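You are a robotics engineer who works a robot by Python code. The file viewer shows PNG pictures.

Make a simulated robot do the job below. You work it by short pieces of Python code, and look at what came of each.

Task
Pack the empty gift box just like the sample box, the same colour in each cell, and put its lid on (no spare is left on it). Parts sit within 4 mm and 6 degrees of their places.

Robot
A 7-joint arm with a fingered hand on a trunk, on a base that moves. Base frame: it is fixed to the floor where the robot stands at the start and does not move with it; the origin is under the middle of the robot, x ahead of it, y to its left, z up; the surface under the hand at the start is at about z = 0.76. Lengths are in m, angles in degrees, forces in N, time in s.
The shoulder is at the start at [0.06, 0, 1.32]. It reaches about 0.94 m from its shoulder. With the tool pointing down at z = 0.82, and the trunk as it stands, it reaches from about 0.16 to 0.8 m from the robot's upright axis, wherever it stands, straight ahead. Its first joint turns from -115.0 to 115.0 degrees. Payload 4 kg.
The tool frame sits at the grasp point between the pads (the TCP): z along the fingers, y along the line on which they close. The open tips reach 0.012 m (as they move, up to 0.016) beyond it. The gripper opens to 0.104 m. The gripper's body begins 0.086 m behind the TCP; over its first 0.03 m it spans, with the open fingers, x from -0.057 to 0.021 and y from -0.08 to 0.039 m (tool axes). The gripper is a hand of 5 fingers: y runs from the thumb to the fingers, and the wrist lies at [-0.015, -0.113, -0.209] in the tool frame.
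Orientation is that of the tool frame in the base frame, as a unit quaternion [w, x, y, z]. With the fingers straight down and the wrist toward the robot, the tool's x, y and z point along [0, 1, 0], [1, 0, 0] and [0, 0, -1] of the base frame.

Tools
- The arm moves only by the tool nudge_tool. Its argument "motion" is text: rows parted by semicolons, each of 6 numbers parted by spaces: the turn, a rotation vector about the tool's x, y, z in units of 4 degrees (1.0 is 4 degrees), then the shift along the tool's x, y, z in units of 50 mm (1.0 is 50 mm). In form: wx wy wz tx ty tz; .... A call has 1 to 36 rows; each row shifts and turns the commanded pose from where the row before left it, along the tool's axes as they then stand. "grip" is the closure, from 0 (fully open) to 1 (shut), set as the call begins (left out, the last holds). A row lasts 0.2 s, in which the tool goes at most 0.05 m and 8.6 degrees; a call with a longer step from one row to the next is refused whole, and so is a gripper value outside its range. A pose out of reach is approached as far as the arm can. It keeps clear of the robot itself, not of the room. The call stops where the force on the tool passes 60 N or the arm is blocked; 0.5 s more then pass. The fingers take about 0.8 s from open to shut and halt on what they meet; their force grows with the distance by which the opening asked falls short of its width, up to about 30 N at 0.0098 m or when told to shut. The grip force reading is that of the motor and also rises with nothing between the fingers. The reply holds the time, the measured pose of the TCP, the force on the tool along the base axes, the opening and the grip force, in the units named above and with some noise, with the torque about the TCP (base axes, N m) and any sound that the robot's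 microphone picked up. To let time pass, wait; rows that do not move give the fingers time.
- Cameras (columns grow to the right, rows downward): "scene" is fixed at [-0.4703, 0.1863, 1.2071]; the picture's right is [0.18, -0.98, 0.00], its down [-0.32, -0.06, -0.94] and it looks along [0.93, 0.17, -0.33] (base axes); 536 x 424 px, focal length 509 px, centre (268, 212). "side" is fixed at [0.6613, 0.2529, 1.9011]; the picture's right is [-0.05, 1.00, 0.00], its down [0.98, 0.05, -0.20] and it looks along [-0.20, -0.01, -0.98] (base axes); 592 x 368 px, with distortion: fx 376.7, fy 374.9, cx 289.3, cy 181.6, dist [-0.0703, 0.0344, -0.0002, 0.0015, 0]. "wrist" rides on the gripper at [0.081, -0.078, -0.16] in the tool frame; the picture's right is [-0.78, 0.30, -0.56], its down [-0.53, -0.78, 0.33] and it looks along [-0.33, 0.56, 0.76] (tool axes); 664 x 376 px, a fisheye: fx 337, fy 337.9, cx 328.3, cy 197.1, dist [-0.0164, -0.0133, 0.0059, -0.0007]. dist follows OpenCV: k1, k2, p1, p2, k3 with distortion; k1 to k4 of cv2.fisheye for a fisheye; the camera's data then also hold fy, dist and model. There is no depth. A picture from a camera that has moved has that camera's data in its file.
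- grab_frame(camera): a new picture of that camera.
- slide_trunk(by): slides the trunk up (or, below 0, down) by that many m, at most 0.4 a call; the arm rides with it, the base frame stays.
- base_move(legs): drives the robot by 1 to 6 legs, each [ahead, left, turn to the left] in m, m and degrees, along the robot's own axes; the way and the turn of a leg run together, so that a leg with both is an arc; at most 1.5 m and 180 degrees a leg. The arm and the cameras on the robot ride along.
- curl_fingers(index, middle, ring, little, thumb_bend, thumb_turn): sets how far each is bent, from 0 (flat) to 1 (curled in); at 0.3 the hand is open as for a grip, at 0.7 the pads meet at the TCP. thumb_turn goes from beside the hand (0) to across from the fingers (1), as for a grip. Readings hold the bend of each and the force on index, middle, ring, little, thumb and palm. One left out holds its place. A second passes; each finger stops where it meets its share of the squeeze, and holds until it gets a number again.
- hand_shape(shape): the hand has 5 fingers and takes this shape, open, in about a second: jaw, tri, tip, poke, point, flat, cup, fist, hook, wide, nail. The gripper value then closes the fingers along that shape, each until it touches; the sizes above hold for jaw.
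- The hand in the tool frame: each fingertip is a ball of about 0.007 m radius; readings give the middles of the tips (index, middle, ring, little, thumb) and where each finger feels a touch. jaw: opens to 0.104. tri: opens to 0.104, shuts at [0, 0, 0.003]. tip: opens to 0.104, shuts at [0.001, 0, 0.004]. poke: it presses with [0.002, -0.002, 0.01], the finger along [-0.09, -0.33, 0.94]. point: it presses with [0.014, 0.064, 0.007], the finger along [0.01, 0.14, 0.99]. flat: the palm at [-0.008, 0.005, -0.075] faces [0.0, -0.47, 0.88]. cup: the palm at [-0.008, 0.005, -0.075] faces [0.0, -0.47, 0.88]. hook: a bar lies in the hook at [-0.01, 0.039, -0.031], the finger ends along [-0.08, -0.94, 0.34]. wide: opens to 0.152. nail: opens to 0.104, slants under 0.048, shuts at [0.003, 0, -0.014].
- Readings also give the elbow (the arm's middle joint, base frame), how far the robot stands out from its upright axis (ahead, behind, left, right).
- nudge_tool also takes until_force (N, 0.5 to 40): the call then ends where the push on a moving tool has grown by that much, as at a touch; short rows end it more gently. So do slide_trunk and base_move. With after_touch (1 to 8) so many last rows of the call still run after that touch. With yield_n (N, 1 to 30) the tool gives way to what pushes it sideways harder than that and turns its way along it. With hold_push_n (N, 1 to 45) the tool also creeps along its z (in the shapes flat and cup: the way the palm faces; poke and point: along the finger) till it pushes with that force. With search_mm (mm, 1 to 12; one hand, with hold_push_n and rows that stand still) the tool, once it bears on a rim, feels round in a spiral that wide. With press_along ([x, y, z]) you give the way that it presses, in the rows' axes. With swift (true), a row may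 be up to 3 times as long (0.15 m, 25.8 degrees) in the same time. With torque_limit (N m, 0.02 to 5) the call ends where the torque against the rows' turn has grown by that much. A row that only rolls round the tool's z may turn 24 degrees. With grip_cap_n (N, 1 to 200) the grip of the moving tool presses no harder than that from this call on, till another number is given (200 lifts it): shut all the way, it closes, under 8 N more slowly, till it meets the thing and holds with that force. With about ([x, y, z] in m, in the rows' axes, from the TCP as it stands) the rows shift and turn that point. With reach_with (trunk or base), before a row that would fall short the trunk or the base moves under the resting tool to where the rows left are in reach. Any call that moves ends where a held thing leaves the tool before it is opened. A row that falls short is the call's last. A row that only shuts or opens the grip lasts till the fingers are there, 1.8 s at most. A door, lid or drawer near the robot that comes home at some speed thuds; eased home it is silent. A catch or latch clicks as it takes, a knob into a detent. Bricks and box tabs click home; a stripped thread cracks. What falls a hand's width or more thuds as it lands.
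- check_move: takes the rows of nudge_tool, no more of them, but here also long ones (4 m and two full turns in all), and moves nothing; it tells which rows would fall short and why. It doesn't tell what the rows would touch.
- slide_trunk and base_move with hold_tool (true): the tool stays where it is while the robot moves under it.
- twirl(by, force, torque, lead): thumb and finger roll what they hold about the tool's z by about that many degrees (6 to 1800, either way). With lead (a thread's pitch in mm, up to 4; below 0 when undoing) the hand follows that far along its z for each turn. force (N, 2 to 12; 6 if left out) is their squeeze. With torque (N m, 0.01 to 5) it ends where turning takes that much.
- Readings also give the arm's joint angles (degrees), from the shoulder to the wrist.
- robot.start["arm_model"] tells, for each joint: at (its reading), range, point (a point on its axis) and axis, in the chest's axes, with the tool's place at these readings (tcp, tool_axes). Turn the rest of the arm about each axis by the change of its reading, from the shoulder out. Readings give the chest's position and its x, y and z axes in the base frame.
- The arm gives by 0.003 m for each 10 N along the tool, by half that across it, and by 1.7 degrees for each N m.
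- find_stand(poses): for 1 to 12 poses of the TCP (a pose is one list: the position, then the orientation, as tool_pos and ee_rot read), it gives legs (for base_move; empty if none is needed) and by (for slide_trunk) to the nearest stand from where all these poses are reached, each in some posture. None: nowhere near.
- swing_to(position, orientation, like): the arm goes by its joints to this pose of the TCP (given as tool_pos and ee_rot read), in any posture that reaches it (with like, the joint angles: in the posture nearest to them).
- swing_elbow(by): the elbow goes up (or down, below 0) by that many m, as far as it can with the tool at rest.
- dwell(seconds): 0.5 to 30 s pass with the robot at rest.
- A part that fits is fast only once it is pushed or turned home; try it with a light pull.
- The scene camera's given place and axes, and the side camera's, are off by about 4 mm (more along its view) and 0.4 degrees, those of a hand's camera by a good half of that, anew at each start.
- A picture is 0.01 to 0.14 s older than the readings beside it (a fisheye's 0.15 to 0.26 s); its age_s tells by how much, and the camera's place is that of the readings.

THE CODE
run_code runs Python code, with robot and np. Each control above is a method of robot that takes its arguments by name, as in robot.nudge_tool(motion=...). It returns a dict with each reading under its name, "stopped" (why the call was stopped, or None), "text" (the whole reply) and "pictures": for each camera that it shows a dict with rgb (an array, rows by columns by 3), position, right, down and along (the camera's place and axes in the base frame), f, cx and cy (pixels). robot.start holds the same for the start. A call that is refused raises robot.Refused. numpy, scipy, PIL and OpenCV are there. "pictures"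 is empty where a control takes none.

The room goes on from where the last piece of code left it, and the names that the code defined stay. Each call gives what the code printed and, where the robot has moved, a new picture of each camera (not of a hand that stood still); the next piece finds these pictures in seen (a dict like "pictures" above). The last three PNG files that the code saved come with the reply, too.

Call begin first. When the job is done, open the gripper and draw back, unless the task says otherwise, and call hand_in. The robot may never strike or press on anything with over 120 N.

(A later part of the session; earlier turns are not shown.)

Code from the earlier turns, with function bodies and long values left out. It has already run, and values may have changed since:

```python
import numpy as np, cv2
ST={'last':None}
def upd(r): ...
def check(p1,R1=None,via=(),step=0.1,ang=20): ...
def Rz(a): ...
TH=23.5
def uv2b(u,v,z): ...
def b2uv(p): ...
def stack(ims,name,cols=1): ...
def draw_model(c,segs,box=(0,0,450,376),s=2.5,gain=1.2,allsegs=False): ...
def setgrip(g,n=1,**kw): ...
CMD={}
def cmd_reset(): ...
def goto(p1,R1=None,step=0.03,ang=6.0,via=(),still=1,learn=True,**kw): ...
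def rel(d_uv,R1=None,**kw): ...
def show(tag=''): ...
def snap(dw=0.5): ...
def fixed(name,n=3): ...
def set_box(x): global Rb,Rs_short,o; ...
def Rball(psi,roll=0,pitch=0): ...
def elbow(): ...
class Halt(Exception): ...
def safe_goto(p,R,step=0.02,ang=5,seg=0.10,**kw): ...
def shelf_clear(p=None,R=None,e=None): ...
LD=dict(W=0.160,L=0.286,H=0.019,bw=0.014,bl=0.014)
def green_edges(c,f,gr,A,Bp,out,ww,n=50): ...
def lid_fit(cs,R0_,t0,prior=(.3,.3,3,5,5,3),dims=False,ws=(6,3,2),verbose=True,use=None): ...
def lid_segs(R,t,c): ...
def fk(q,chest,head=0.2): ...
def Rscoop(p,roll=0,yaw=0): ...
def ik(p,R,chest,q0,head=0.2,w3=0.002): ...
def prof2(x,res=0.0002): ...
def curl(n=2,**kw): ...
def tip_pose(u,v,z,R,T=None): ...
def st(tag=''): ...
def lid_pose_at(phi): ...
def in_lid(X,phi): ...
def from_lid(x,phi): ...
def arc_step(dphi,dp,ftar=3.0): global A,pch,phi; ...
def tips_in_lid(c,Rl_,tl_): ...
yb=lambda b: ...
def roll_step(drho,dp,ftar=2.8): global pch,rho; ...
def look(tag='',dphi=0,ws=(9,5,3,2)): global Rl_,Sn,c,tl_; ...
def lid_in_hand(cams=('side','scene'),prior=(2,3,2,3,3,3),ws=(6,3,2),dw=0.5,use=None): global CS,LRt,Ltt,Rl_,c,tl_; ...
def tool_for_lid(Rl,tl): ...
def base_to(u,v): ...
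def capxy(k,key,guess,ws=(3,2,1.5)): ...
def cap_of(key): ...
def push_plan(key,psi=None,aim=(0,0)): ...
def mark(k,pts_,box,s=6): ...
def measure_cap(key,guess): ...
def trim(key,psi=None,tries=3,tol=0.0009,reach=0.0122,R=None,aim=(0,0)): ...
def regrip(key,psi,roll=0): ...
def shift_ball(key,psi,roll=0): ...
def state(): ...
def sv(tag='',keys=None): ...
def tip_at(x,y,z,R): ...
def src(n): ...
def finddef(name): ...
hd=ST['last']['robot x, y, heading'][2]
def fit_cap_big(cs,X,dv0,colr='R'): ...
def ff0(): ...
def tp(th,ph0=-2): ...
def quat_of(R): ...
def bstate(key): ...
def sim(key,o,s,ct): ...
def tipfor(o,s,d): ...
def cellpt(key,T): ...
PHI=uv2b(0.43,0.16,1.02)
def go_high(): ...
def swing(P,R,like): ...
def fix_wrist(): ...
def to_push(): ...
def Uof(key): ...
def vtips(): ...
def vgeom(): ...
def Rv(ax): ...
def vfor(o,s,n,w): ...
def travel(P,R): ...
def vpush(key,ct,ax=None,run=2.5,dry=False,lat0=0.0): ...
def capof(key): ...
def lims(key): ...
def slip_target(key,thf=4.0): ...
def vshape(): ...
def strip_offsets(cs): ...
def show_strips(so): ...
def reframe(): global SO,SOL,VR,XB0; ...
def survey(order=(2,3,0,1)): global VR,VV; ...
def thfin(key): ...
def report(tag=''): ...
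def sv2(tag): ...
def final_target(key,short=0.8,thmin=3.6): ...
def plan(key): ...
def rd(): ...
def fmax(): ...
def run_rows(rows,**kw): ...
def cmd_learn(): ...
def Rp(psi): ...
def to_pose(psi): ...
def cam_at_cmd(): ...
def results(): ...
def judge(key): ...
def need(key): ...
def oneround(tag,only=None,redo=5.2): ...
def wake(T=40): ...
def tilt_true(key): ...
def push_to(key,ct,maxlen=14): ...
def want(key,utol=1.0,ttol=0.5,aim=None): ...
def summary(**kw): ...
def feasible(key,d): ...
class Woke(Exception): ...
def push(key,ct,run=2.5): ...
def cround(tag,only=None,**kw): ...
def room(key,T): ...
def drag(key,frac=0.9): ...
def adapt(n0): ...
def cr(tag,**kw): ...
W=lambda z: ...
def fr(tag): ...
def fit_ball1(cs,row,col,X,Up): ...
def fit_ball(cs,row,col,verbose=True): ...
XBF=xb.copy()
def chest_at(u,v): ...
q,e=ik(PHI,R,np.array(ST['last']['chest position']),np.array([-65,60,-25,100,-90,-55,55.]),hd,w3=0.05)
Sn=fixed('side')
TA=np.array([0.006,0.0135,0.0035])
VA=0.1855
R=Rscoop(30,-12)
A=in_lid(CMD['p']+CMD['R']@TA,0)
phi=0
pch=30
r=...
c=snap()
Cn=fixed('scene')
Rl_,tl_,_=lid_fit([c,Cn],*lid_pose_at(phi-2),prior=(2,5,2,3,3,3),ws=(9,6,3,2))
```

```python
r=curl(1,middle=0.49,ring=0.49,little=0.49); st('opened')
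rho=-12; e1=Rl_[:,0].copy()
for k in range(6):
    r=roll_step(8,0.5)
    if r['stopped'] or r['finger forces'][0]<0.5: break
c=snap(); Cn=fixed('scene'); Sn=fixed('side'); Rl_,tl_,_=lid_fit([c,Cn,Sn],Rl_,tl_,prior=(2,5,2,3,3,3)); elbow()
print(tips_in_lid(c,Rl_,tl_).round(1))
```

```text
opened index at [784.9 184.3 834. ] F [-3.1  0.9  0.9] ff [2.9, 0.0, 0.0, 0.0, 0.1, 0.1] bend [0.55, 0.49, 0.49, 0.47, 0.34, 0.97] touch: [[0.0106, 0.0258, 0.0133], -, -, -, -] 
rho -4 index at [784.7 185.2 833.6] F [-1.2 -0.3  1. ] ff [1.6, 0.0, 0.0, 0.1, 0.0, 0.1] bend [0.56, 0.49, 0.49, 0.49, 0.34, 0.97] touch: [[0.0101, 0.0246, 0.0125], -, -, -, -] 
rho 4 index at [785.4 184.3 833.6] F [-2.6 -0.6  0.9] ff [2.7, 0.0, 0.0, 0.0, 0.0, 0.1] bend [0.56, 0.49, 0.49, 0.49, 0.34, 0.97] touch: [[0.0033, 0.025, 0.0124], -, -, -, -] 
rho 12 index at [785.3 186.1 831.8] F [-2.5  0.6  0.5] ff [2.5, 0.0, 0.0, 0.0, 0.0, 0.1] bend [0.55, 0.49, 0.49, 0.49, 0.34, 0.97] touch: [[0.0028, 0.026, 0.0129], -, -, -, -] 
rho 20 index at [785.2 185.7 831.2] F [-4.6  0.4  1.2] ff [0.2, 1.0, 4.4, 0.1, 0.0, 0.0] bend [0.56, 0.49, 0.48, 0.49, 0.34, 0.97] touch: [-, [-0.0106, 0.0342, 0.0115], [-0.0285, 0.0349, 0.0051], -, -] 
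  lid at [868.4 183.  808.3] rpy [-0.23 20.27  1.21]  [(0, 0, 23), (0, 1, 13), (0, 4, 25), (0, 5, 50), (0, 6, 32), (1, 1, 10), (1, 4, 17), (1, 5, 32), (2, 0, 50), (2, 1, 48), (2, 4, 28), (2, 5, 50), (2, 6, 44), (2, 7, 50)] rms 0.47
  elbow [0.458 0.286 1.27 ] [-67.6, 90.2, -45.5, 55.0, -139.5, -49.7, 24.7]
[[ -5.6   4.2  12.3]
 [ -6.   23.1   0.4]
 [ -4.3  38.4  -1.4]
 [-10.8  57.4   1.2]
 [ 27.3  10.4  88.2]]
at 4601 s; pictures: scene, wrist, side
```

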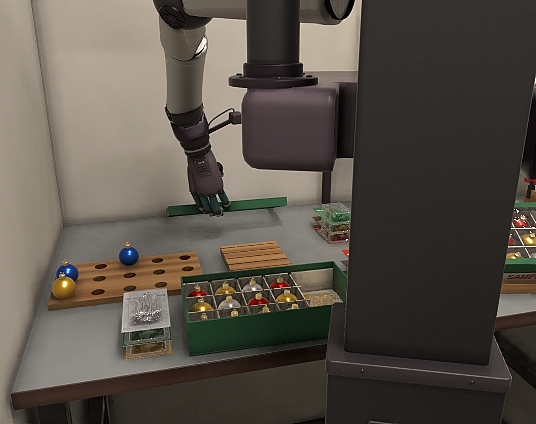

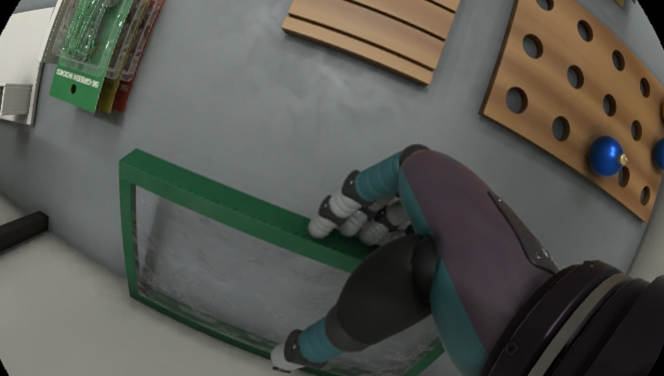

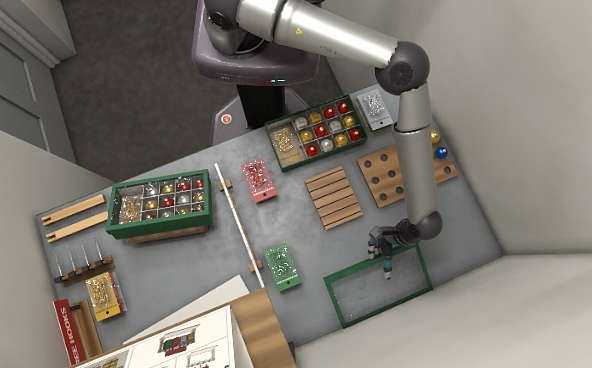

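```python
tp=np.array(ST['last']['fingertips']); print(tp,pch,rho); TI=tp[0]; XI=c['p']+c['R']@TI
def tipb(i,b):
    y=0.0069+(0.7-b)*0.1305; return np.array([[0,y,0],[-0.011,y,0.004],[-0.028,y,0.0],[-0.043,y+0.002,-0.012]][i])
for pn in (45.5,52):
  for rh in (4,12,20,28,36):
    R=Rscoop(pn,rh)
    print(pn,rh,*[' '.join(str(((Rl_.T@(XI+R@(tipb(i,b)-TI)-tl_)+[LD['W']/2,0,LD['H']])*1000)[[0,2]].round(0)) for i in (1,2,3))+' |' for b in (0.49,0.40,0.33)])
```

```text
[[ 0.0073  0.0231  0.0067]
 [-0.0117  0.0346  0.0044]
 [-0.0268  0.0359  0.0011]
 [-0.0421  0.0368 -0.0122]
 [ 0.     -0.0594  0.0023]] 45.5 20
45.5 4 [-11.   3.] [-13.   4.] [-24.   7.] | [-16.  -8.] [-18.  -6.] [-29.  -4.] | [-20. -16.] [-22. -15.] [-32. -12.] |
45.5 12 [-9.  2.] [-9.  2.] [-17.   4.] | [-14.  -9.] [-14.  -8.] [-22.  -7.] | [-17. -17.] [-17. -17.] [-26. -15.] |
45.5 20 [-6.  1.] [-4.  0.] [-10.   1.] | [-11. -10.] [ -9. -11.] [-15. -10.] | [-15. -18.] [-13. -19.] [-19. -18.] |
45.5 28 [-4. -0.] [ 0. -2.] [-4. -2.] | [ -9. -11.] [ -5. -13.] [ -8. -13.] | [-13. -19.] [ -8. -21.] [-12. -21.] |
45.5 36 [-2. -1.] [ 4. -4.] [ 3. -5.] | [ -7. -12.] [ -0. -15.] [ -2. -16.] | [-11. -20.] [ -4. -23.] [ -5. -24.] |
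52 4 [-10.   2.] [-12.   3.] [-23.   5.] | [-14.  -9.] [-16.  -8.] [-27.  -6.] | [-16. -18.] [-19. -17.] [-29. -15.] |
52 12 [-8.  2.] [-8.  2.] [-16.   3.] | [-11. -10.] [-11.  -9.] [-20.  -8.] | [-14. -18.] [-14. -18.] [-22. -17.] |
52 20 [-5.  1.] [-3.  0.] [-9.  0.] | [ -9. -10.] [ -6. -11.] [-13. -11.] | [-12. -19.] [ -9. -20.] [-15. -19.] |
52 28 [-3. -0.] [ 2. -1.] [-2. -2.] | [ -6. -11.] [ -2. -12.] [ -5. -13.] | [ -9. -20.] [ -5. -21.] [ -8. -22.] |
52 36 [-1. -1.] [ 6. -3.] [ 5. -4.] | [ -4. -12.] [  3. -14.] [  2. -15.] | [ -7. -21.] [ -0. -23.] [ -1. -24.] |
at 4601 s; pictures: none, as the robot has not moved
```

```python
e1=Rl_[:,0].copy(); f0=2.8
def roll_step(drho,dp,ftar=2.8,fb=True):
    global rho,pch
    r=ST['last']; T=np.array(r['fingertips'][0]); X=CMD['p']+CMD['R']@T+e1*(np.clip(0.5*(ftar-sum(r['finger forces'][:4])),-0.7,1.2)/1000 if fb else 0)
    rho+=drho; pch+=dp; R=Rscoop(pch,rho); r=goto(X-R@T,R,step=0.002,ang=2,still=1,learn=False); st('rho %.0f'%rho); return r
roll_step(-5,0,fb=False); roll_step(-6,0)
r=curl(2,middle=0.37,ring=0.37,little=0.37); st('opened')
c=snap(0); Sn=fixed('side',2); Rl_,tl_,_=lid_fit([c,Sn],Rl_,tl_,prior=(2,5,2,3,3,3)); print(tips_in_lid(c,Rl_,tl_).round(1).tolist())
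T=np.array(ST['last']['fingertips'][0]); X=CMD['p']+CMD['R']@T; R=Rscoop(50,36); print(check(X-R@T,R,step=0.01,ang=3).split('\n')[0]); elbow()
```

```text
rho 15 index at [784.  184.8 831.6] F [-3.5  0.5  1. ] ff [3.9, 1.4, 0.0, 0.0, 0.0, 0.1] bend [0.56, 0.49, 0.49, 0.49, 0.34, 0.97] touch: [[0.0044, 0.0256, 0.0131], [-0.0129, 0.0335, 0.0124], -, -, -] 
rho 9 index at [784.2 183.7 832. ] F [-1.2  0.3 -0.4] ff [0.8, 0.1, 0.1, 0.1, 0.0, 0.0] bend [0.55, 0.48, 0.49, 0.49, 0.34, 0.97] touch: [[0.0052, 0.0235, 0.0131], -, -, -, -] 
opened index at [784.2 183.7 832.1] F [-0.5  0.1  0.3] ff [0.8, 0.0, 0.1, 0.1, 0.1, 0.0] bend [0.55, 0.37, 0.37, 0.38, 0.34, 0.97] touch: [[0.006, 0.023, 0.0119], -, -, -, -] 
  lid at [868.3 182.7 808.1] rpy [ 0.14 20.46  1.52]  [(0, 0, 32), (0, 1, 26), (0, 4, 26), (0, 5, 50), (0, 6, 33), (1, 0, 50), (1, 1, 50), (1, 4, 30), (1, 5, 50), (1, 6, 44), (1, 7, 50)] rms 0.39
[[-6.7, 3.7, 13.4], [-15.8, 25.1, -11.1], [-17.6, 41.5, -11.6], [-27.5, 57.6, -3.5], [24.9, 10.8, 90.2]]
every row is in reach
  elbow [0.469 0.263 1.312] [-63.5, 83.3, -36.4, 64.0, -137.4, -39.6, 7.9]
at 4606 s; pictures: scene, wrist, side
```

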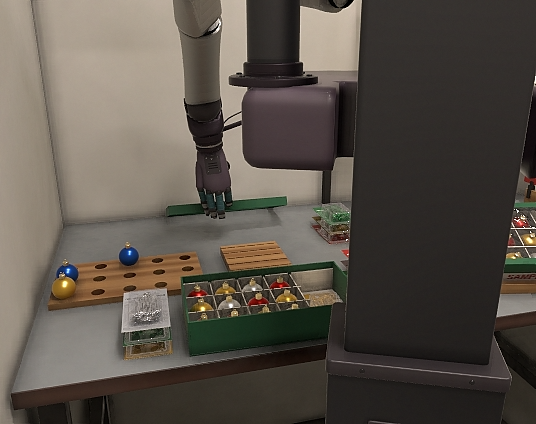

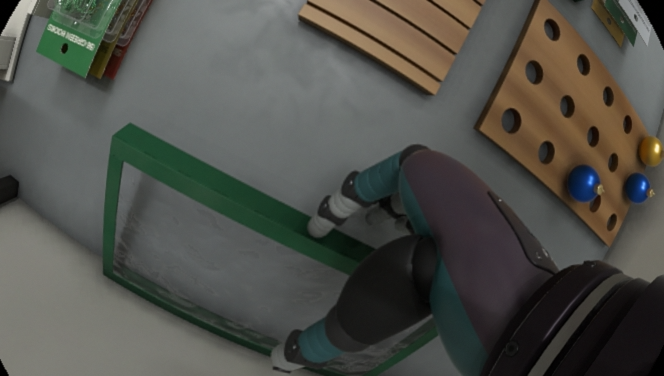

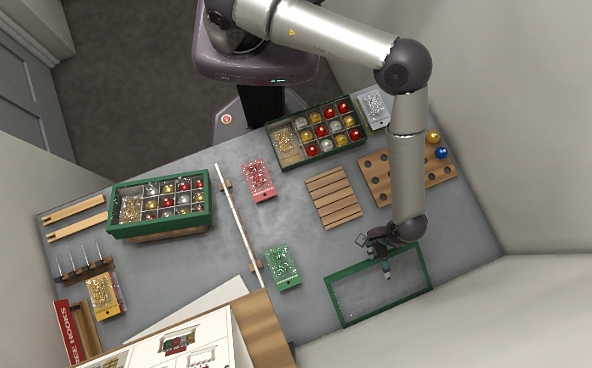

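```python
roll_step(0,0)
for d_ in (7,7,7,7):
    r=roll_step(d_,1.2)
    if r['stopped'] or r['finger forces'][0]<0.4: break
c=snap(0); Sn=fixed('side',2); Rl_,tl_,_=lid_fit([c,Sn],Rl_,tl_,prior=(2,5,2,3,3,3)); tl0=tips_in_lid(c,Rl_,tl_); print(tl0.round(1).tolist()); elbow()
if tl0[2,0]>-3 and tl0[2,2]<-8:
    for b in (0.46,0.56,0.65):
        r=curl(2,middle=b-0.03,ring=b,little=b); st(b); look(dphi=1.0 if b>0.5 else 0)
stack([draw_model(c,lid_segs(Rl_,tl_,c),(100,100,440,376),3)],'a.png',1)
```

```text
rho 9 index at [784.2 184.7 832.6] F [-2.5  0.3  1.2] ff [1.8, 0.0, 0.1, 0.1, 0.0, 0.0] bend [0.55, 0.37, 0.37, 0.4, 0.34, 0.97] touch: [[0.0049, 0.0248, 0.0126], -, -, -, -] 
rho 16 index at [784.6 183.7 830.9] F [-1.6  0.5  0.6] ff [1.7, 0.0, 0.1, 0.1, 0.0, 0.0] bend [0.54, 0.37, 0.37, 0.44, 0.34, 0.97] touch: [[0.0063, 0.0226, 0.0121], -, -, -, -] 
rho 23 index at [783.6 182.9 830.1] F [-2.2  0.6 -0.3] ff [2.6, 0.1, 0.0, 0.0, 0.1, 0.0] bend [0.53, 0.37, 0.37, 0.4, 0.34, 0.97] touch: [[0.0057, 0.0245, 0.0122], -, -, -, -] 
rho 30 index at [784.9 184.3 830.3] F [-2.8  1.   1.7] ff [2.4, 0.0, 0.0, 0.1, 0.0, 0.0] bend [0.53, 0.37, 0.37, 0.42, 0.34, 0.97] touch: [[0.0053, 0.0263, 0.012], -, -, -, -] 
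rho 37 index at [785.3 184.3 829. ] F [-3.3  0.7  1.6] ff [2.5, 0.0, 0.0, 0.0, 0.0, 0.0] bend [0.53, 0.37, 0.37, 0.37, 0.34, 0.97] touch: [[0.0043, 0.0264, 0.0121], -, -, -, -] 
  lid at [867.8 181.1 808. ] rpy [ 0.43 19.42  1.68]  [(0, 0, 25), (0, 4, 30), (0, 5, 50), (0, 6, 31), (1, 0, 50), (1, 1, 46), (1, 4, 31), (1, 5, 50), (1, 6, 41), (1, 7, 50)] rms 0.36
[[-4.5, 5.5, 12.5], [-2.4, 23.6, -13.2], [3.3, 38.7, -16.8], [-0.2, 59.6, -14.7], [26.3, 14.1, 92.9]]
  elbow [0.445 0.283 1.204] [-68.6, 100.2, -57.4, 38.7, -142.9, -64.3, 50.5]
0.46 index at [783.7 184.7 830.5] F [-4.5  0.5  0.9] ff [2.0, 0.2, 0.3, 3.1, 0.1, 0.0] bend [0.54, 0.43, 0.46, 0.42, 0.34, 0.97] touch: [[0.0043, 0.026, 0.012], -, [-0.0247, 0.0361, -0.0056], [-0.0463, 0.0369, -0.0222], -] 
  lid at [868.1 180.9 809.6] rpy [ 0.58 20.19  1.73]  [(0, 0, 17), (0, 4, 31), (0, 5, 50), (0, 6, 31), (1, 0, 50), (1, 1, 47), (1, 4, 34), (1, 5, 50), (1, 6, 41), (1, 7, 50)] rms 0.37
[[-5.2, 6.7, 10.5], [-2.4, 22.6, -9.5], [5.8, 38.0, -7.4], [3.7, 58.5, -12.9], [24.4, 15.1, 90.4]]
0.56 index at [782.6 184.5 829.5] F [-5.3  0.7  1.4] ff [2.7, 0.3, 0.1, 0.6, 0.0, 0.0] bend [0.53, 0.5, 0.55, 0.46, 0.34, 0.97] touch: [[0.0057, 0.0234, 0.011], -, -, [-0.0444, 0.0295, -0.0282], -] 
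  lid at [869.9 180.7 814.6] rpy [ 0.58 23.87  1.72]  [(0, 0, 18), (0, 4, 32), (0, 5, 50), (0, 6, 30), (1, 0, 50), (1, 1, 48), (1, 4, 35), (1, 5, 50), (1, 6, 42), (1, 7, 50)] rms 0.36
[[-4.9, 5.5, -0.7], [3.7, 22.7, -10.2], [12.2, 40.3, -6.1], [9.0, 57.1, -18.3], [20.3, 15.2, 81.7]]
0.65 index at [785.2 182.9 833.1] F [-4.8 -0.2  1.5] ff [5.0, 0.6, 2.2, 0.5, 0.0, 0.0] bend [0.56, 0.56, 0.65, 0.53, 0.31, 0.97] touch: [[0.0061, 0.0215, 0.01], [-0.0077, 0.0215, -0.0001], [-0.0279, 0.0227, -0.015], [-0.0467, 0.0236, -0.0317], -] 
  lid at [870.5 180.5 816.6] rpy [ 0.78 25.31  1.71]  [(0, 0, 6), (0, 4, 30), (0, 5, 50), (0, 6, 29), (1, 0, 50), (1, 1, 48), (1, 4, 36), (1, 5, 50), (1, 6, 44), (1, 7, 50)] rms 0.42
[[-3.2, 5.0, -0.9], [7.8, 22.2, -5.7], [16.3, 38.1, 2.8], [14.5, 56.8, -12.8], [17.6, 13.2, 76.5]]
at 4620 s; pictures: scene, wrist, side, a.png
```

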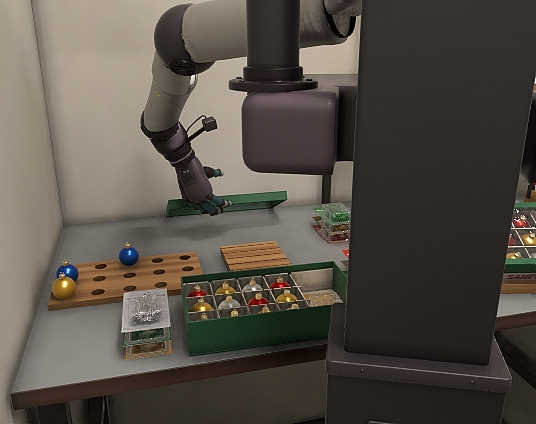

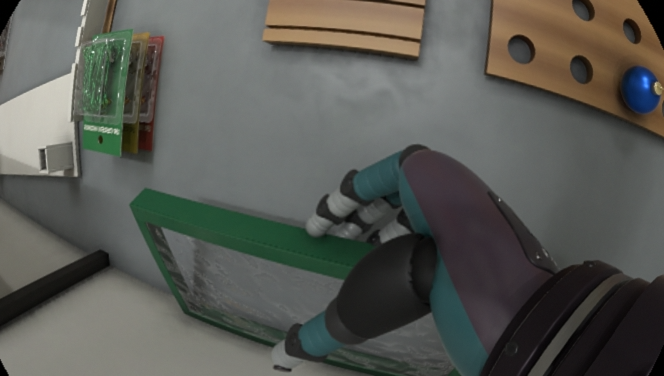

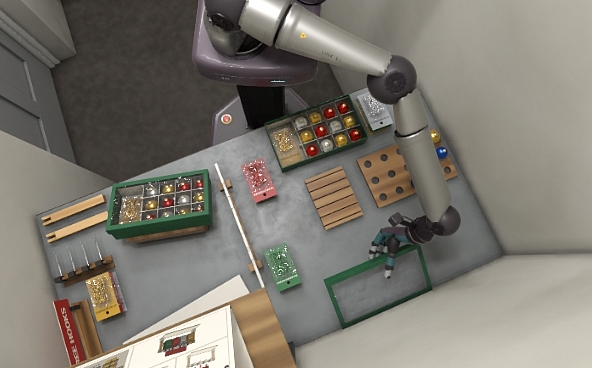

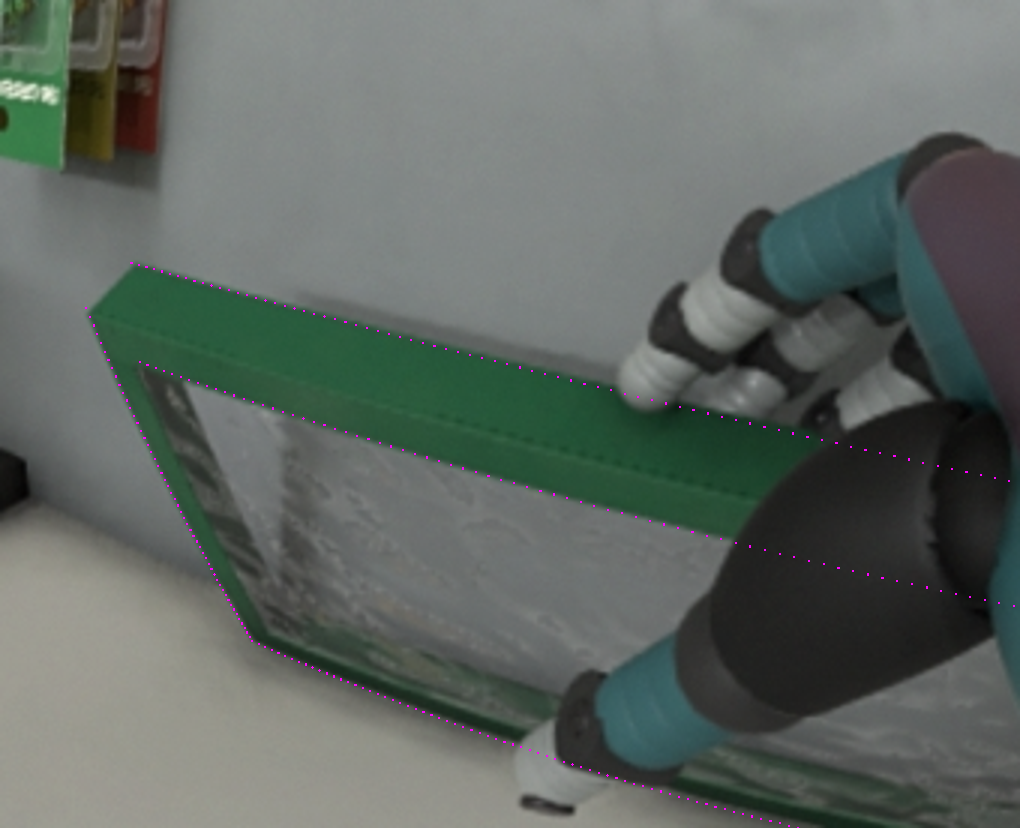

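```python
r=curl(2,index=0.45); st('index off'); look()
r=curl(2,little=0.5,middle=0.52); st('little off'); look()
T=np.array(ST['last']['fingertips'][2]); X=CMD['p']+CMD['R']@T
way=[]
for t in np.linspace(0,1,7)[1:]:
    R=Rscoop(pch+t*3,rho*(1-t)); way.append((X-R@T+t*Rl_@np.array([0.002,0,0]),R))
r=goto(*way[-1],via=way[:-1],step=0.003,ang=2,still=2,learn=False); pch+=3; rho=0; st('level'); look(); elbow()
stack([draw_model(c,lid_segs(Rl_,tl_,c),(100,100,440,376),3)],'a.png',1)
```

```text
index off index at [777.6 182.6 821.8] F [ 0.2 -0.3 -0.1] ff [0.0, 0.0, 0.1, 0.1, 0.0, 0.0] bend [0.46, 0.59, 0.65, 0.55, 0.33, 0.97]  
  lid at [871.2 180.6 817.6] rpy [ 0.8  26.29  1.74]  [(0, 4, 30), (0, 5, 48), (0, 6, 29), (1, 0, 50), (1, 1, 48), (1, 4, 35), (1, 5, 50), (1, 6, 43), (1, 7, 50)] rms 0.42
[[-5.5, 4.4, -17.4], [9.3, 23.0, -5.2], [17.9, 38.2, 0.8], [17.5, 58.1, -12.9], [17.8, 13.0, 74.3]]
little off index at [772.7 184.5 814.2] F [ 0.1  0.  -0.2] ff [0.0, 0.0, 0.2, 0.1, 0.0, 0.1] bend [0.38, 0.52, 0.65, 0.5, 0.33, 0.97]  
  lid at [869.7 180.6 817.2] rpy [ 0.91 25.73  1.89]  [(0, 4, 30), (0, 5, 50), (0, 6, 30), (1, 0, 50), (1, 1, 47), (1, 4, 35), (1, 5, 50), (1, 6, 43), (1, 7, 50)] rms 0.42
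[[-5.8, 6.4, -24.5], [7.7, 23.1, -12.0], [19.0, 38.3, 2.3], [13.5, 56.9, -18.7], [19.6, 13.2, 75.9]]
level index at [790.2 180.  795.1] F [ 0.1  0.2 -0.6] ff [0.0, 0.0, 0.2, 0.0, 0.0, 0.0] bend [0.34, 0.52, 0.65, 0.5, 0.34, 0.97]  
  lid at [868.9 174.7 815.5] rpy [ 0.55 26.81  3.04]  [(0, 0, 18), (0, 1, 37), (0, 4, 21), (0, 5, 50), (0, 6, 31), (1, 0, 50), (1, 1, 50), (1, 4, 42), (1, 5, 50), (1, 6, 45), (1, 7, 50)] rms 0.43
[[18.3, 10.0, -33.9], [21.9, 28.1, -12.4], [21.9, 44.6, 4.7], [7.3, 59.9, -14.7], [34.8, 15.1, 75.8]]
  elbow [0.492 0.233 1.324] [-57.4, 80.6, -27.5, 69.6, -129.6, -24.0, -12.4]
at 4630 s; pictures: scene, wrist, side, a.png
```

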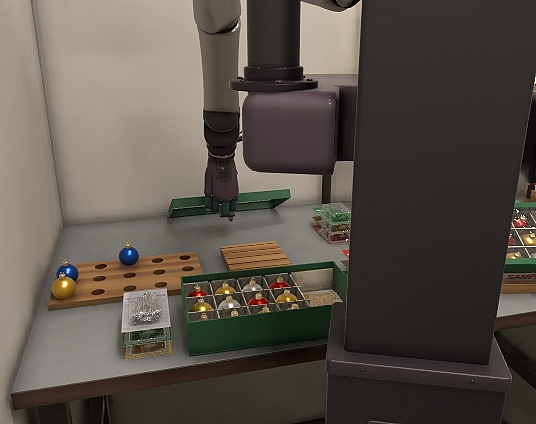

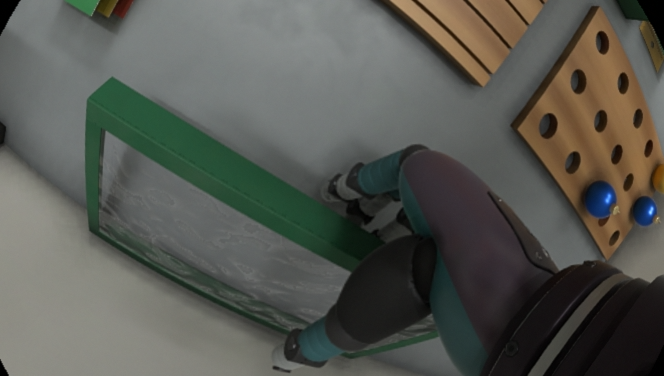

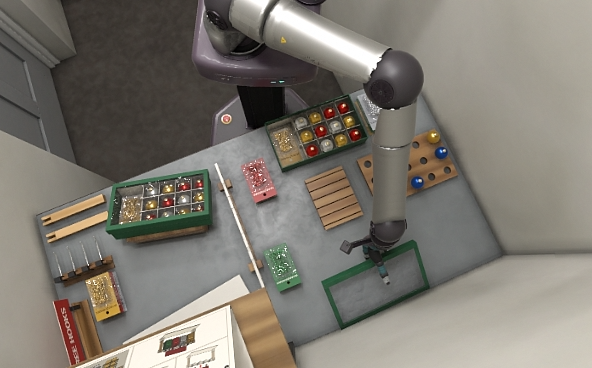

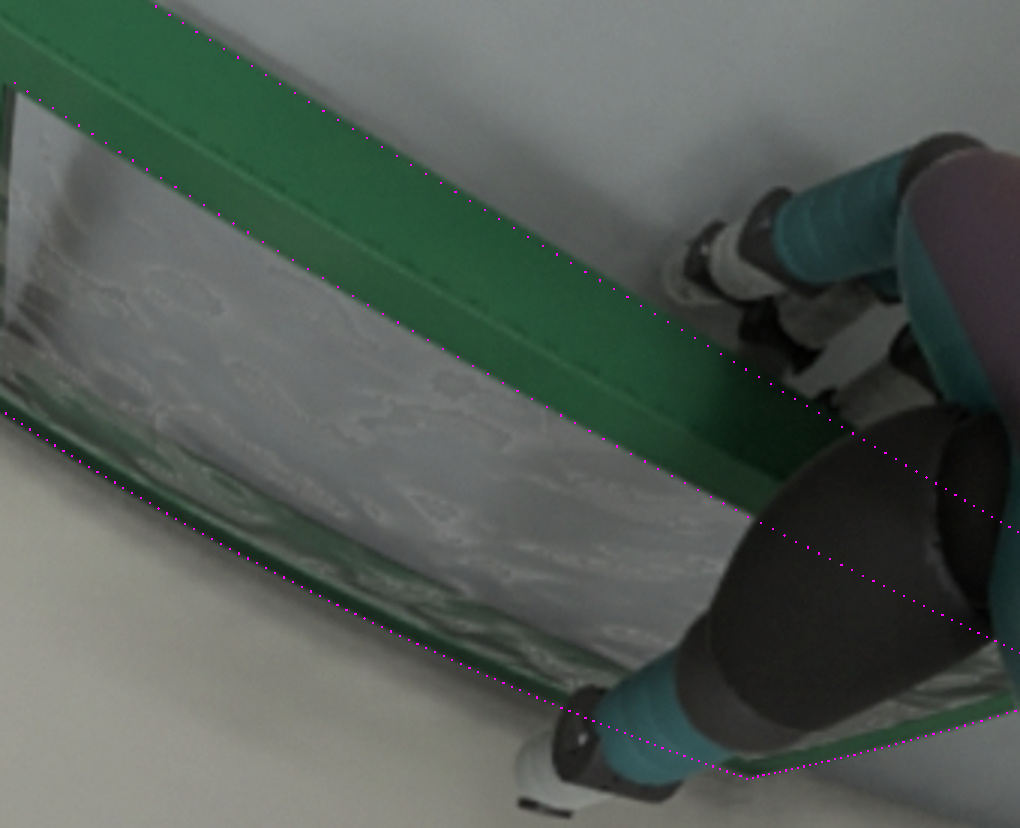

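```python
r=curl(2,index=0.58,middle=0.6); r=curl(3,index=0.68,middle=0.68); st('index up'); look(dphi=1)
PHI_=30; VLID=b2uv(tl_)[1]+0.002; YL=2.2
T=np.array(ST['last']['fingertips'][0]); X0=CMD['p']+CMD['R']@T; x0=in_lid(X0,27.5); print(x0*1000)
X1=from_lid([0.023,x0[1],0.007],PHI_); way=[]
for t in np.linspace(0,1,5)[1:]:
    R=Rscoop(pch+t*(66-pch),0,YL*t); way.append((X0+(X1-X0)*t-R@T,R))
r=goto(*way[-1],via=way[:-1],step=0.002,ang=1.5,still=2,learn=False,until_force=3); pch=66; st('pitched'); look(dphi=2); elbow()
stack([draw_model(c,lid_segs(Rl_,tl_,c),(100,100,440,376),3)],'a.png',1)
```

```text
index up index at [813.3 181.6 826.8] F [ 0.   0.1 -0. ] ff [0.1, 0.0, 0.0, 0.0, 0.0, 0.0] bend [0.65, 0.68, 0.65, 0.5, 0.34, 0.97]  
  lid at [871.2 174.6 816.8] rpy [ 0.27 28.94  2.72]  [(0, 0, 25), (0, 1, 38), (0, 5, 50), (0, 6, 31), (1, 0, 50), (1, 1, 50), (1, 4, 43), (1, 5, 50), (1, 6, 45), (1, 7, 50)] rms 0.39
[[23.7, 10.7, 0.5], [24.5, 27.9, 4.4], [20.9, 44.7, 0.6], [7.0, 59.9, -19.3], [30.5, 14.1, 72.1]]
[21.3096  9.4729  1.8462]
pitched index at [818.6 181.8 837.1] F [-0.1  0.1  0.2] ff [0.2, 0.0, 0.0, 0.0, 0.0, 0.0] bend [0.68, 0.68, 0.65, 0.5, 0.34, 0.97]  
  lid at [873.5 175.1 821.6] rpy [-0.16 31.05  2.13]  [(0, 0, 11), (0, 1, 15), (0, 5, 50), (0, 6, 34), (1, 0, 50), (1, 1, 50), (1, 4, 46), (1, 5, 50), (1, 6, 46), (1, 7, 48)] rms 0.33
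[[25.6, 9.5, 5.6], [25.1, 26.6, 7.0], [21.9, 43.2, 2.0], [13.1, 57.5, -21.1], [14.2, 14.1, 74.3]]
  elbow [0.512 0.186 1.349] [-48.8, 76.5, -9.9, 78.0, -128.8, 1.9, -27.9]
at 4637 s; pictures: scene, wrist, side, a.png
```

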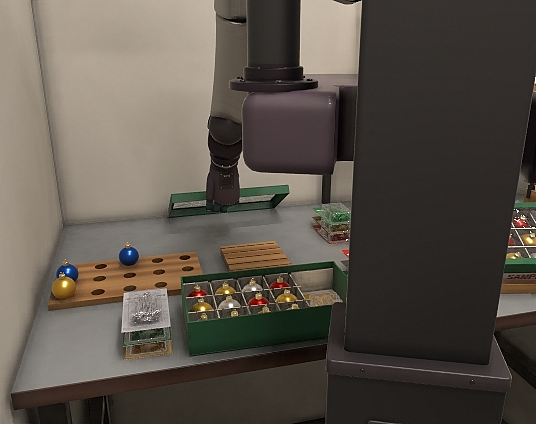

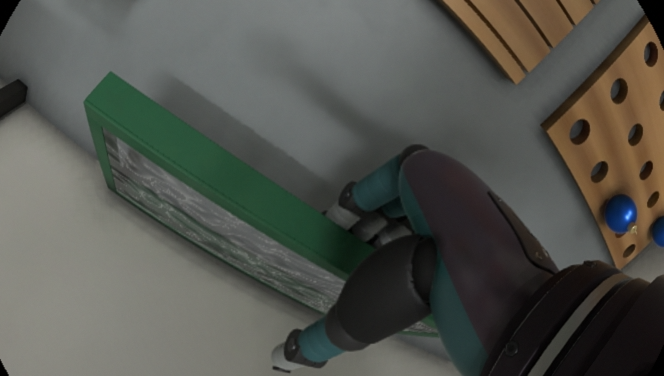

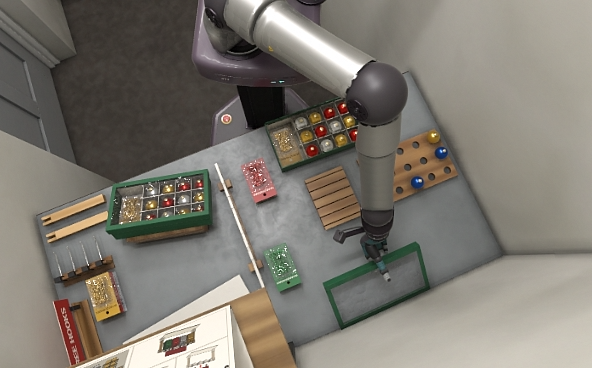

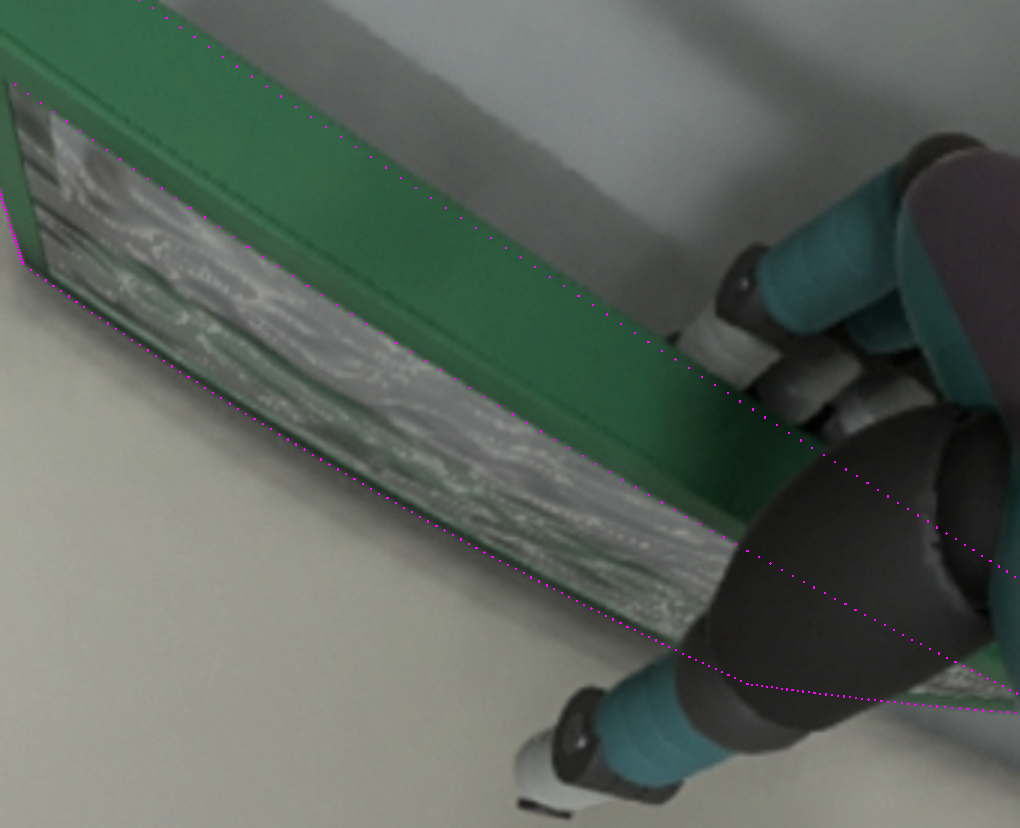

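```python
T=np.array(ST['last']['fingertips'][0]); X0=CMD['p']+CMD['R']@T; X1=X0+Rl_@np.array([-0.001,0,0.003]); way=[]
for t in np.linspace(0,1,4)[1:]:
    R=Rscoop(pch+t*(77-pch),0,2.0); way.append((X0+(X1-X0)*t-R@T,R))
r=goto(*way[-1],via=way[:-1],step=0.002,ang=1.5,still=2,learn=False,until_force=3); pch=77; st('pitched'); look()
setgrip(1.0,8,grip_cap_n=7); st('grip'); print(ST['last']['fingertips'],ST['last']['gripper_force']); look()
LRt=c['R'].T@Rl_; Ltt=c['R'].T@(tl_-c['p']); ff=ST['last']['finger forces']
if ff[4]>3:
    r=rel([-0.012,0,0.015],step=0.002,until_force=3,still=2); st('lift'); lid_in_hand(); elbow()
```

```text
pitched index at [819.6 182.2 840.1] F [ 0.2 -0.1  0. ] ff [0.1, 0.0, 0.0, 0.0, 0.1, 0.1] bend [0.68, 0.68, 0.65, 0.5, 0.34, 0.97]  
  lid at [872.4 174.9 821.6] rpy [ 0.69 30.68  2.46]  [(0, 0, 6), (0, 5, 46), (0, 6, 22), (1, 0, 50), (1, 1, 50), (1, 4, 47), (1, 5, 50), (1, 6, 48), (1, 7, 49)] rms 0.33
[[25.5, 10.4, 9.4], [24.9, 27.5, 10.6], [22.8, 44.2, 5.0], [18.3, 58.3, -19.5], [2.0, 15.7, 74.9]]
grip index at [821.  182.2 849.1] F [ 0.1 -0.1  0. ] ff [8.0, 0.3, 0.3, 0.7, 9.5, 0.0] bend [0.71, 0.72, 0.71, 0.71, 0.65, 1.0] touch: [[0.0071, 0.004, -0.0246], -, -, [-0.0465, 0.0041, -0.0247], [0.0012, -0.0171, -0.017]] 
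[[0.0058, 0.0013, 0.0037], [-0.011, 0.0014, 0.0023], [-0.0278, -0.0002, 0.0009], [-0.0434, 0.0028, -0.0115], [0.0003, -0.0153, 0.0031]] 6.8
  lid at [870.5 175.5 825.1] rpy [-0.2  35.36  1.71]  [(0, 0, 36), (0, 1, 17), (0, 5, 50), (0, 6, 33), (1, 0, 27), (1, 1, 50), (1, 4, 45), (1, 5, 50), (1, 6, 45), (1, 7, 48)] rms 0.37
[[26.0, 9.0, 11.0], [24.7, 25.8, 10.5], [22.8, 42.5, 11.6], [12.4, 58.2, 4.3], [19.2, 14.3, 26.2]]
lift index at [810.  182.5 865. ] F [ 0.2 -0.1 -0.6] ff [9.0, 1.2, 1.0, 0.3, 10.7, 0.0] bend [0.7, 0.72, 0.72, 0.72, 0.65, 1.0] touch: [[0.0084, 0.0027, -0.0248], [-0.0117, -0.0034, 0.0052], [-0.0268, -0.0056, 0.0033], [-0.0464, 0.0029, -0.0243], [0.0008, -0.0168, -0.0163]] 
  lid at [858.5 173.8 841.3] rpy [-0.35 35.39  0.53]  [(0, 0, 38), (0, 1, 17), (0, 5, 49), (0, 6, 34), (1, 1, 49), (1, 4, 44), (1, 5, 50), (1, 6, 46), (1, 7, 46), (2, 4, 26)] rms 0.40
   in hand [17.  13.5 55.7] [-22.6   1.1  -0.2]
  elbow [0.533 0.127 1.353] [-38.6, 75.4, 6.6, 86.5, -145.3, 26.2, -24.0]
at 4646 s; pictures: scene, wrist, side
```

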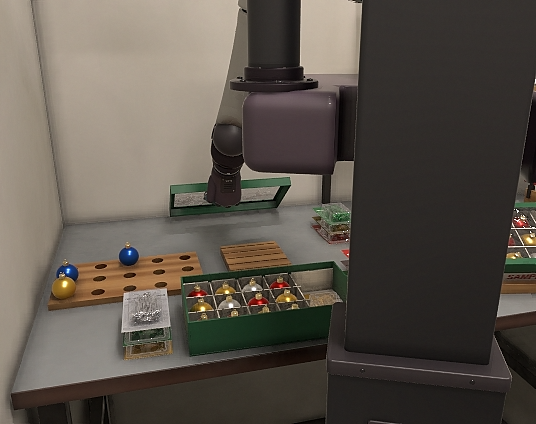

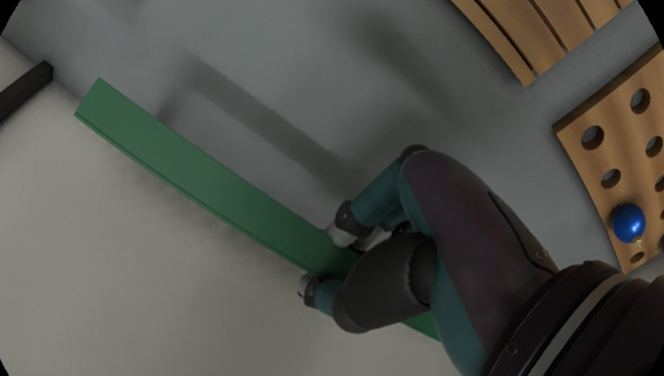

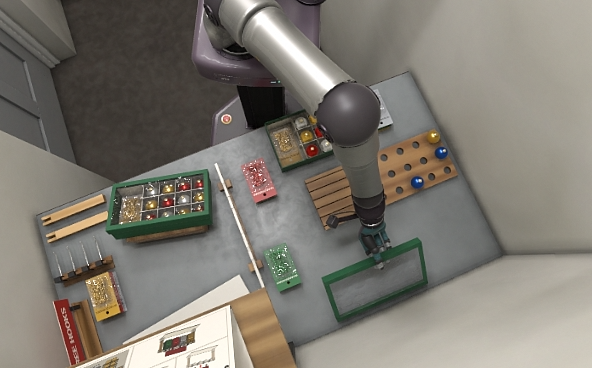

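```python
def holding(): f=ST['last']['finger forces']; return f[4]>4
safe_goto(uv2b(0.775,0.19,0.93),Rscoop(80,0,2),step=0.008,ang=2); st(); elbow(); print(shelf_clear())
safe_goto(uv2b(0.60,0.30,0.95),Rscoop(85,0,1),step=0.012,ang=2); st(); elbow(); lid_in_hand()
if holding():
    base_to(-0.08,-0.08); st(); elbow(); lid_in_hand()
```

```text
index at [778.9 183.2 928.3] F [-0.4 -0.2 -1. ] ff [4.8, 1.6, 0.3, 0.5, 7.2, 0.0] bend [0.71, 0.72, 0.72, 0.72, 0.64, 1.0] touch: [[0.0053, -0.0032, 0.0062], [-0.0109, -0.0049, 0.0043], -, -, [0.0005, -0.0099, -0.004]] 
  elbow [0.512 0.127 1.415] [-38.8, 65.2, 8.2, 99.2, -145.7, 31.6, -22.6]
0.201
 index at [603.8 293.  947.5] F [0.2 0.2 0.1] ff [4.3, 1.4, 0.6, 0.6, 6.5, 0.0] bend [0.71, 0.72, 0.72, 0.72, 0.65, 1.0] touch: [[0.0059, -0.0035, 0.0058], [-0.01, -0.0049, 0.0039], [-0.0275, -0.007, 0.0014], [-0.0471, 0.0032, -0.0244], [-0.0008, -0.0099, -0.0028]] 
  elbow [0.462 0.225 1.415] [-59.4, 65.4, 18.7, 113.7, -127.6, 59.4, -15.9]
  lid at [654.9 287.4 928.4] rpy [ 2.2  26.64  1.78]  [(0, 1, 14), (0, 4, 8), (0, 5, 41), (0, 6, 22), (1, 0, 50), (1, 1, 6), (1, 4, 43), (1, 5, 26), (1, 6, 46), (1, 7, 50), (2, 4, 22)] rms 0.48
   in hand [13.4 16.9 56.9] [-21.7  -0.3   1.9]
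  base at [-0.079 -0.077  0.   ] 0.1 chest z 1.2701 None
 index at [375.2 149.8 947.3] F [-0.3 -0.2  0.3] ff [4.3, 1.4, 0.3, 0.8, 6.7, 0.0] bend [0.71, 0.72, 0.72, 0.72, 0.65, 1.0] touch: [[0.0064, -0.0033, 0.0061], [-0.0098, -0.0056, 0.004], [-0.0264, -0.0074, 0.0018], [-0.046, 0.0036, -0.0249], [-0.0003, -0.0145, -0.0176]] 
  elbow [0.234 0.086 1.411] [-59.4, 65.4, 18.8, 113.8, -127.6, 59.5, -15.9]
  lid at [425.5 146.2 928.5] rpy [ 3.19 26.39  2.1 ]  [(0, 1, 12), (0, 4, 25), (0, 5, 12), (1, 0, 50), (1, 1, 31), (1, 4, 10), (1, 5, 48), (1, 6, 30), (1, 7, 50), (2, 5, 6)] rms 0.49
   in hand [10.6 16.9 55.6] [-21.4  -0.6   2.8]
at 4657 s; pictures: scene, wrist, side
```

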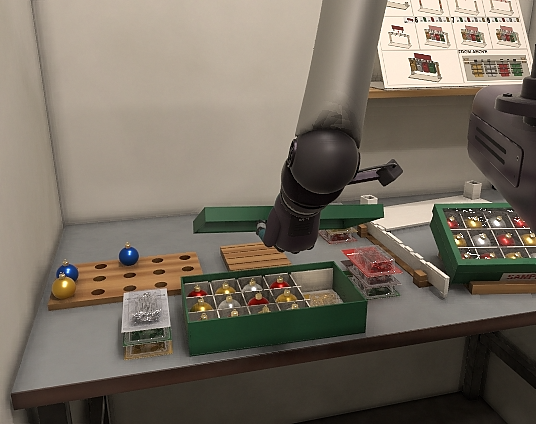

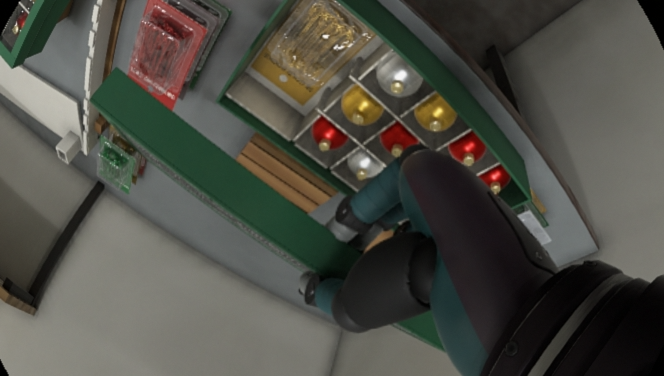

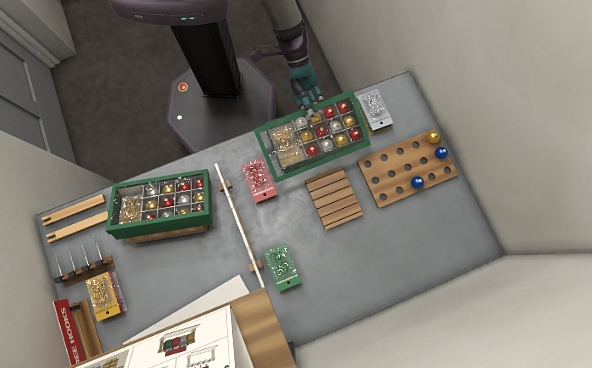

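```python
set_box(XBF); q0=np.array(ST['last']['joint angles'])
poses=[(uv2b(0.281,0.195,0.90),Rscoop(98)),(uv2b(0.281,0.195,0.855),Rscoop(100)),(uv2b(0.281,0.195,0.83),Rscoop(110)),(uv2b(0.281,0.195,0.805),Rscoop(118)),(uv2b(0.281,0.195,0.778),Rscoop(118)),(uv2b(0.24,0.195,0.778),Rscoop(110)),(uv2b(0.24,0.19,0.805),Rscoop(80)),(uv2b(0.29,0.19,0.81),Rscoop(80))]
for b in ((-0.08,-0.08),(-0.18,-0.02),(-0.25,0.0),(-0.25,0.08)):
  for cz in (1.27,1.15):
    q=q0.copy(); print(b,cz); out=[]
    for P,R in poses[1:]:
        q,e=ik(P,R,chest_at(*b)+[0,0,cz-1.27],q,hd,w3=0.02); out.append((q.round(0),round(e,1),b2uv(fk(q,chest_at(*b)+[0,0,cz-1.27],hd)[2][3]).round(2)))
    for i in (0,3,4,6): print('    ',*out[i])
print(check(*poses[-1],via=poses[:-1],step=0.03,ang=8))
```

```text
(-0.08, -0.08) 1.27
     [ -79.   92.   19.   97. -123.   83.   -4.] 0.0 [0.18 0.19 1.26]
     [ -82.  117.   19.   67. -129.   97.   -7.] 0.0 [0.14 0.17 1.11]
     [ -88.  111.   19.   76. -121.   92.   -2.] 0.0 [0.12 0.19 1.14]
     [ -71.   87.   19.   99. -125.   61.   -9.] 0.0 [0.21 0.16 1.29]
(-0.08, -0.08) 1.15
     [ -80.   71.   19.  113. -115.   80.   -5.] 0.0 [0.16 0.18 1.26]
     [ -80.   97.   19.   92. -124.  102.   -3.] 0.0 [0.17 0.19 1.11]
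     [ -87.   92.   19.   98. -115.   94.    1.] 0.0 [0.13 0.21 1.14]
     [ -72.   66.   19.  114. -115.   57.  -12.] 0.0 [0.19 0.14 1.29]
(-0.18, -0.02) 1.27
     [ -56.   92.   19.   98. -143.   82.  -10.] 0.0 [0.17 0.15 1.26]
     [ -59.  117.   19.   70. -152.   96.  -11.] 0.0 [0.13 0.14 1.11]
     [ -63.  112.   19.   80. -145.   94.   -7.] 0.0 [0.13 0.17 1.14]
     [ -51.   87.   19.   99. -140.   58.  -16.] 0.0 [0.19 0.12 1.29]
(-0.18, -0.02) 1.15
     [ -58.   71.   19.  115. -135.   79.  -10.] 0.0 [0.15 0.15 1.26]
     [ -58.   98.   19.   94. -147.  101.   -9.] 0.0 [0.16 0.16 1.1 ]
     [ -63.   93.   19.  102. -139.   97.   -4.] 0.0 [0.15 0.18 1.13]
     [ -52.   66.   19.  113. -131.   53.  -19.] 0.0 [0.16 0.12 1.29]
(-0.25, 0.0) 1.27
     [ -47.   92.   19.   94. -151.   76.  -16.] 0.0 [0.13 0.12 1.26]
     [ -49.  116.   19.   65. -161.   89.  -15.] 0.0 [0.09 0.12 1.11]
     [ -51.  111.   19.   77. -156.   88.  -13.] 0.0 [0.09 0.13 1.14]
     [ -43.   87.   19.   92. -144.   51.  -23.] 0.0 [0.14 0.1  1.29]
(-0.25, 0.0) 1.15
     [ -48.   71.   19.  110. -143.   73.  -16.] 0.0 [0.11 0.12 1.26]
     [ -47.   97.   19.   90. -157.   95.  -15.] 0.0 [0.12 0.12 1.11]
     [ -51.   92.   19.   99. -150.   92.  -11.] 0.0 [0.12 0.14 1.14]
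     [ -44.   67.   19.  106. -135.   47.  -26.] 0.0 [0.11 0.09 1.29]
(-0.25, 0.08) 1.27
     [ -36.   92.   15.  101. -162.   79.  -12.] 0.1 [0.15 0.14 1.26]
     [ -45.  115.    9.   72. -162.   91.   -6.] 0.0 [0.1  0.18 1.12]
     [ -47.  111.    9.   84. -158.   90.   -3.] 0.0 [0.11 0.19 1.15]
     [ -40.   85.    9.   99. -156.   50.  -10.] 0.0 [0.14 0.16 1.3 ]
(-0.25, 0.08) 1.15
     [ -34.   72.   19.  117. -157.   77.  -15.] 0.0 [0.13 0.12 1.26]
     [ -41.   96.   11.   97. -162.   97.   -7.] 0.0 [0.14 0.17 1.11]
     [ -45.   92.   11.  107. -157.   94.   -4.] 0.0 [0.13 0.19 1.14]
     [ -38.   64.   11.  114. -150.   45.  -15.] 0.0 [0.11 0.14 1.3 ]
would fall short: row 9, 10 (row 9: the arm would meet the robot's body; short by 0.013 m and 4.0 degrees; another posture of the arm reaches the last pose; with reach_with the robot looks for a place from which the rows are in reach)
fingertips at the last pose, as now bent (base frame): [[0.196, 0.287, 0.807], [0.188, 0.301, 0.808], [0.178, 0.316, 0.811], [0.162, 0.326, 0.811], [0.195, 0.293, 0.823]]
at 4657 s; pictures: scene, wrist, side
```

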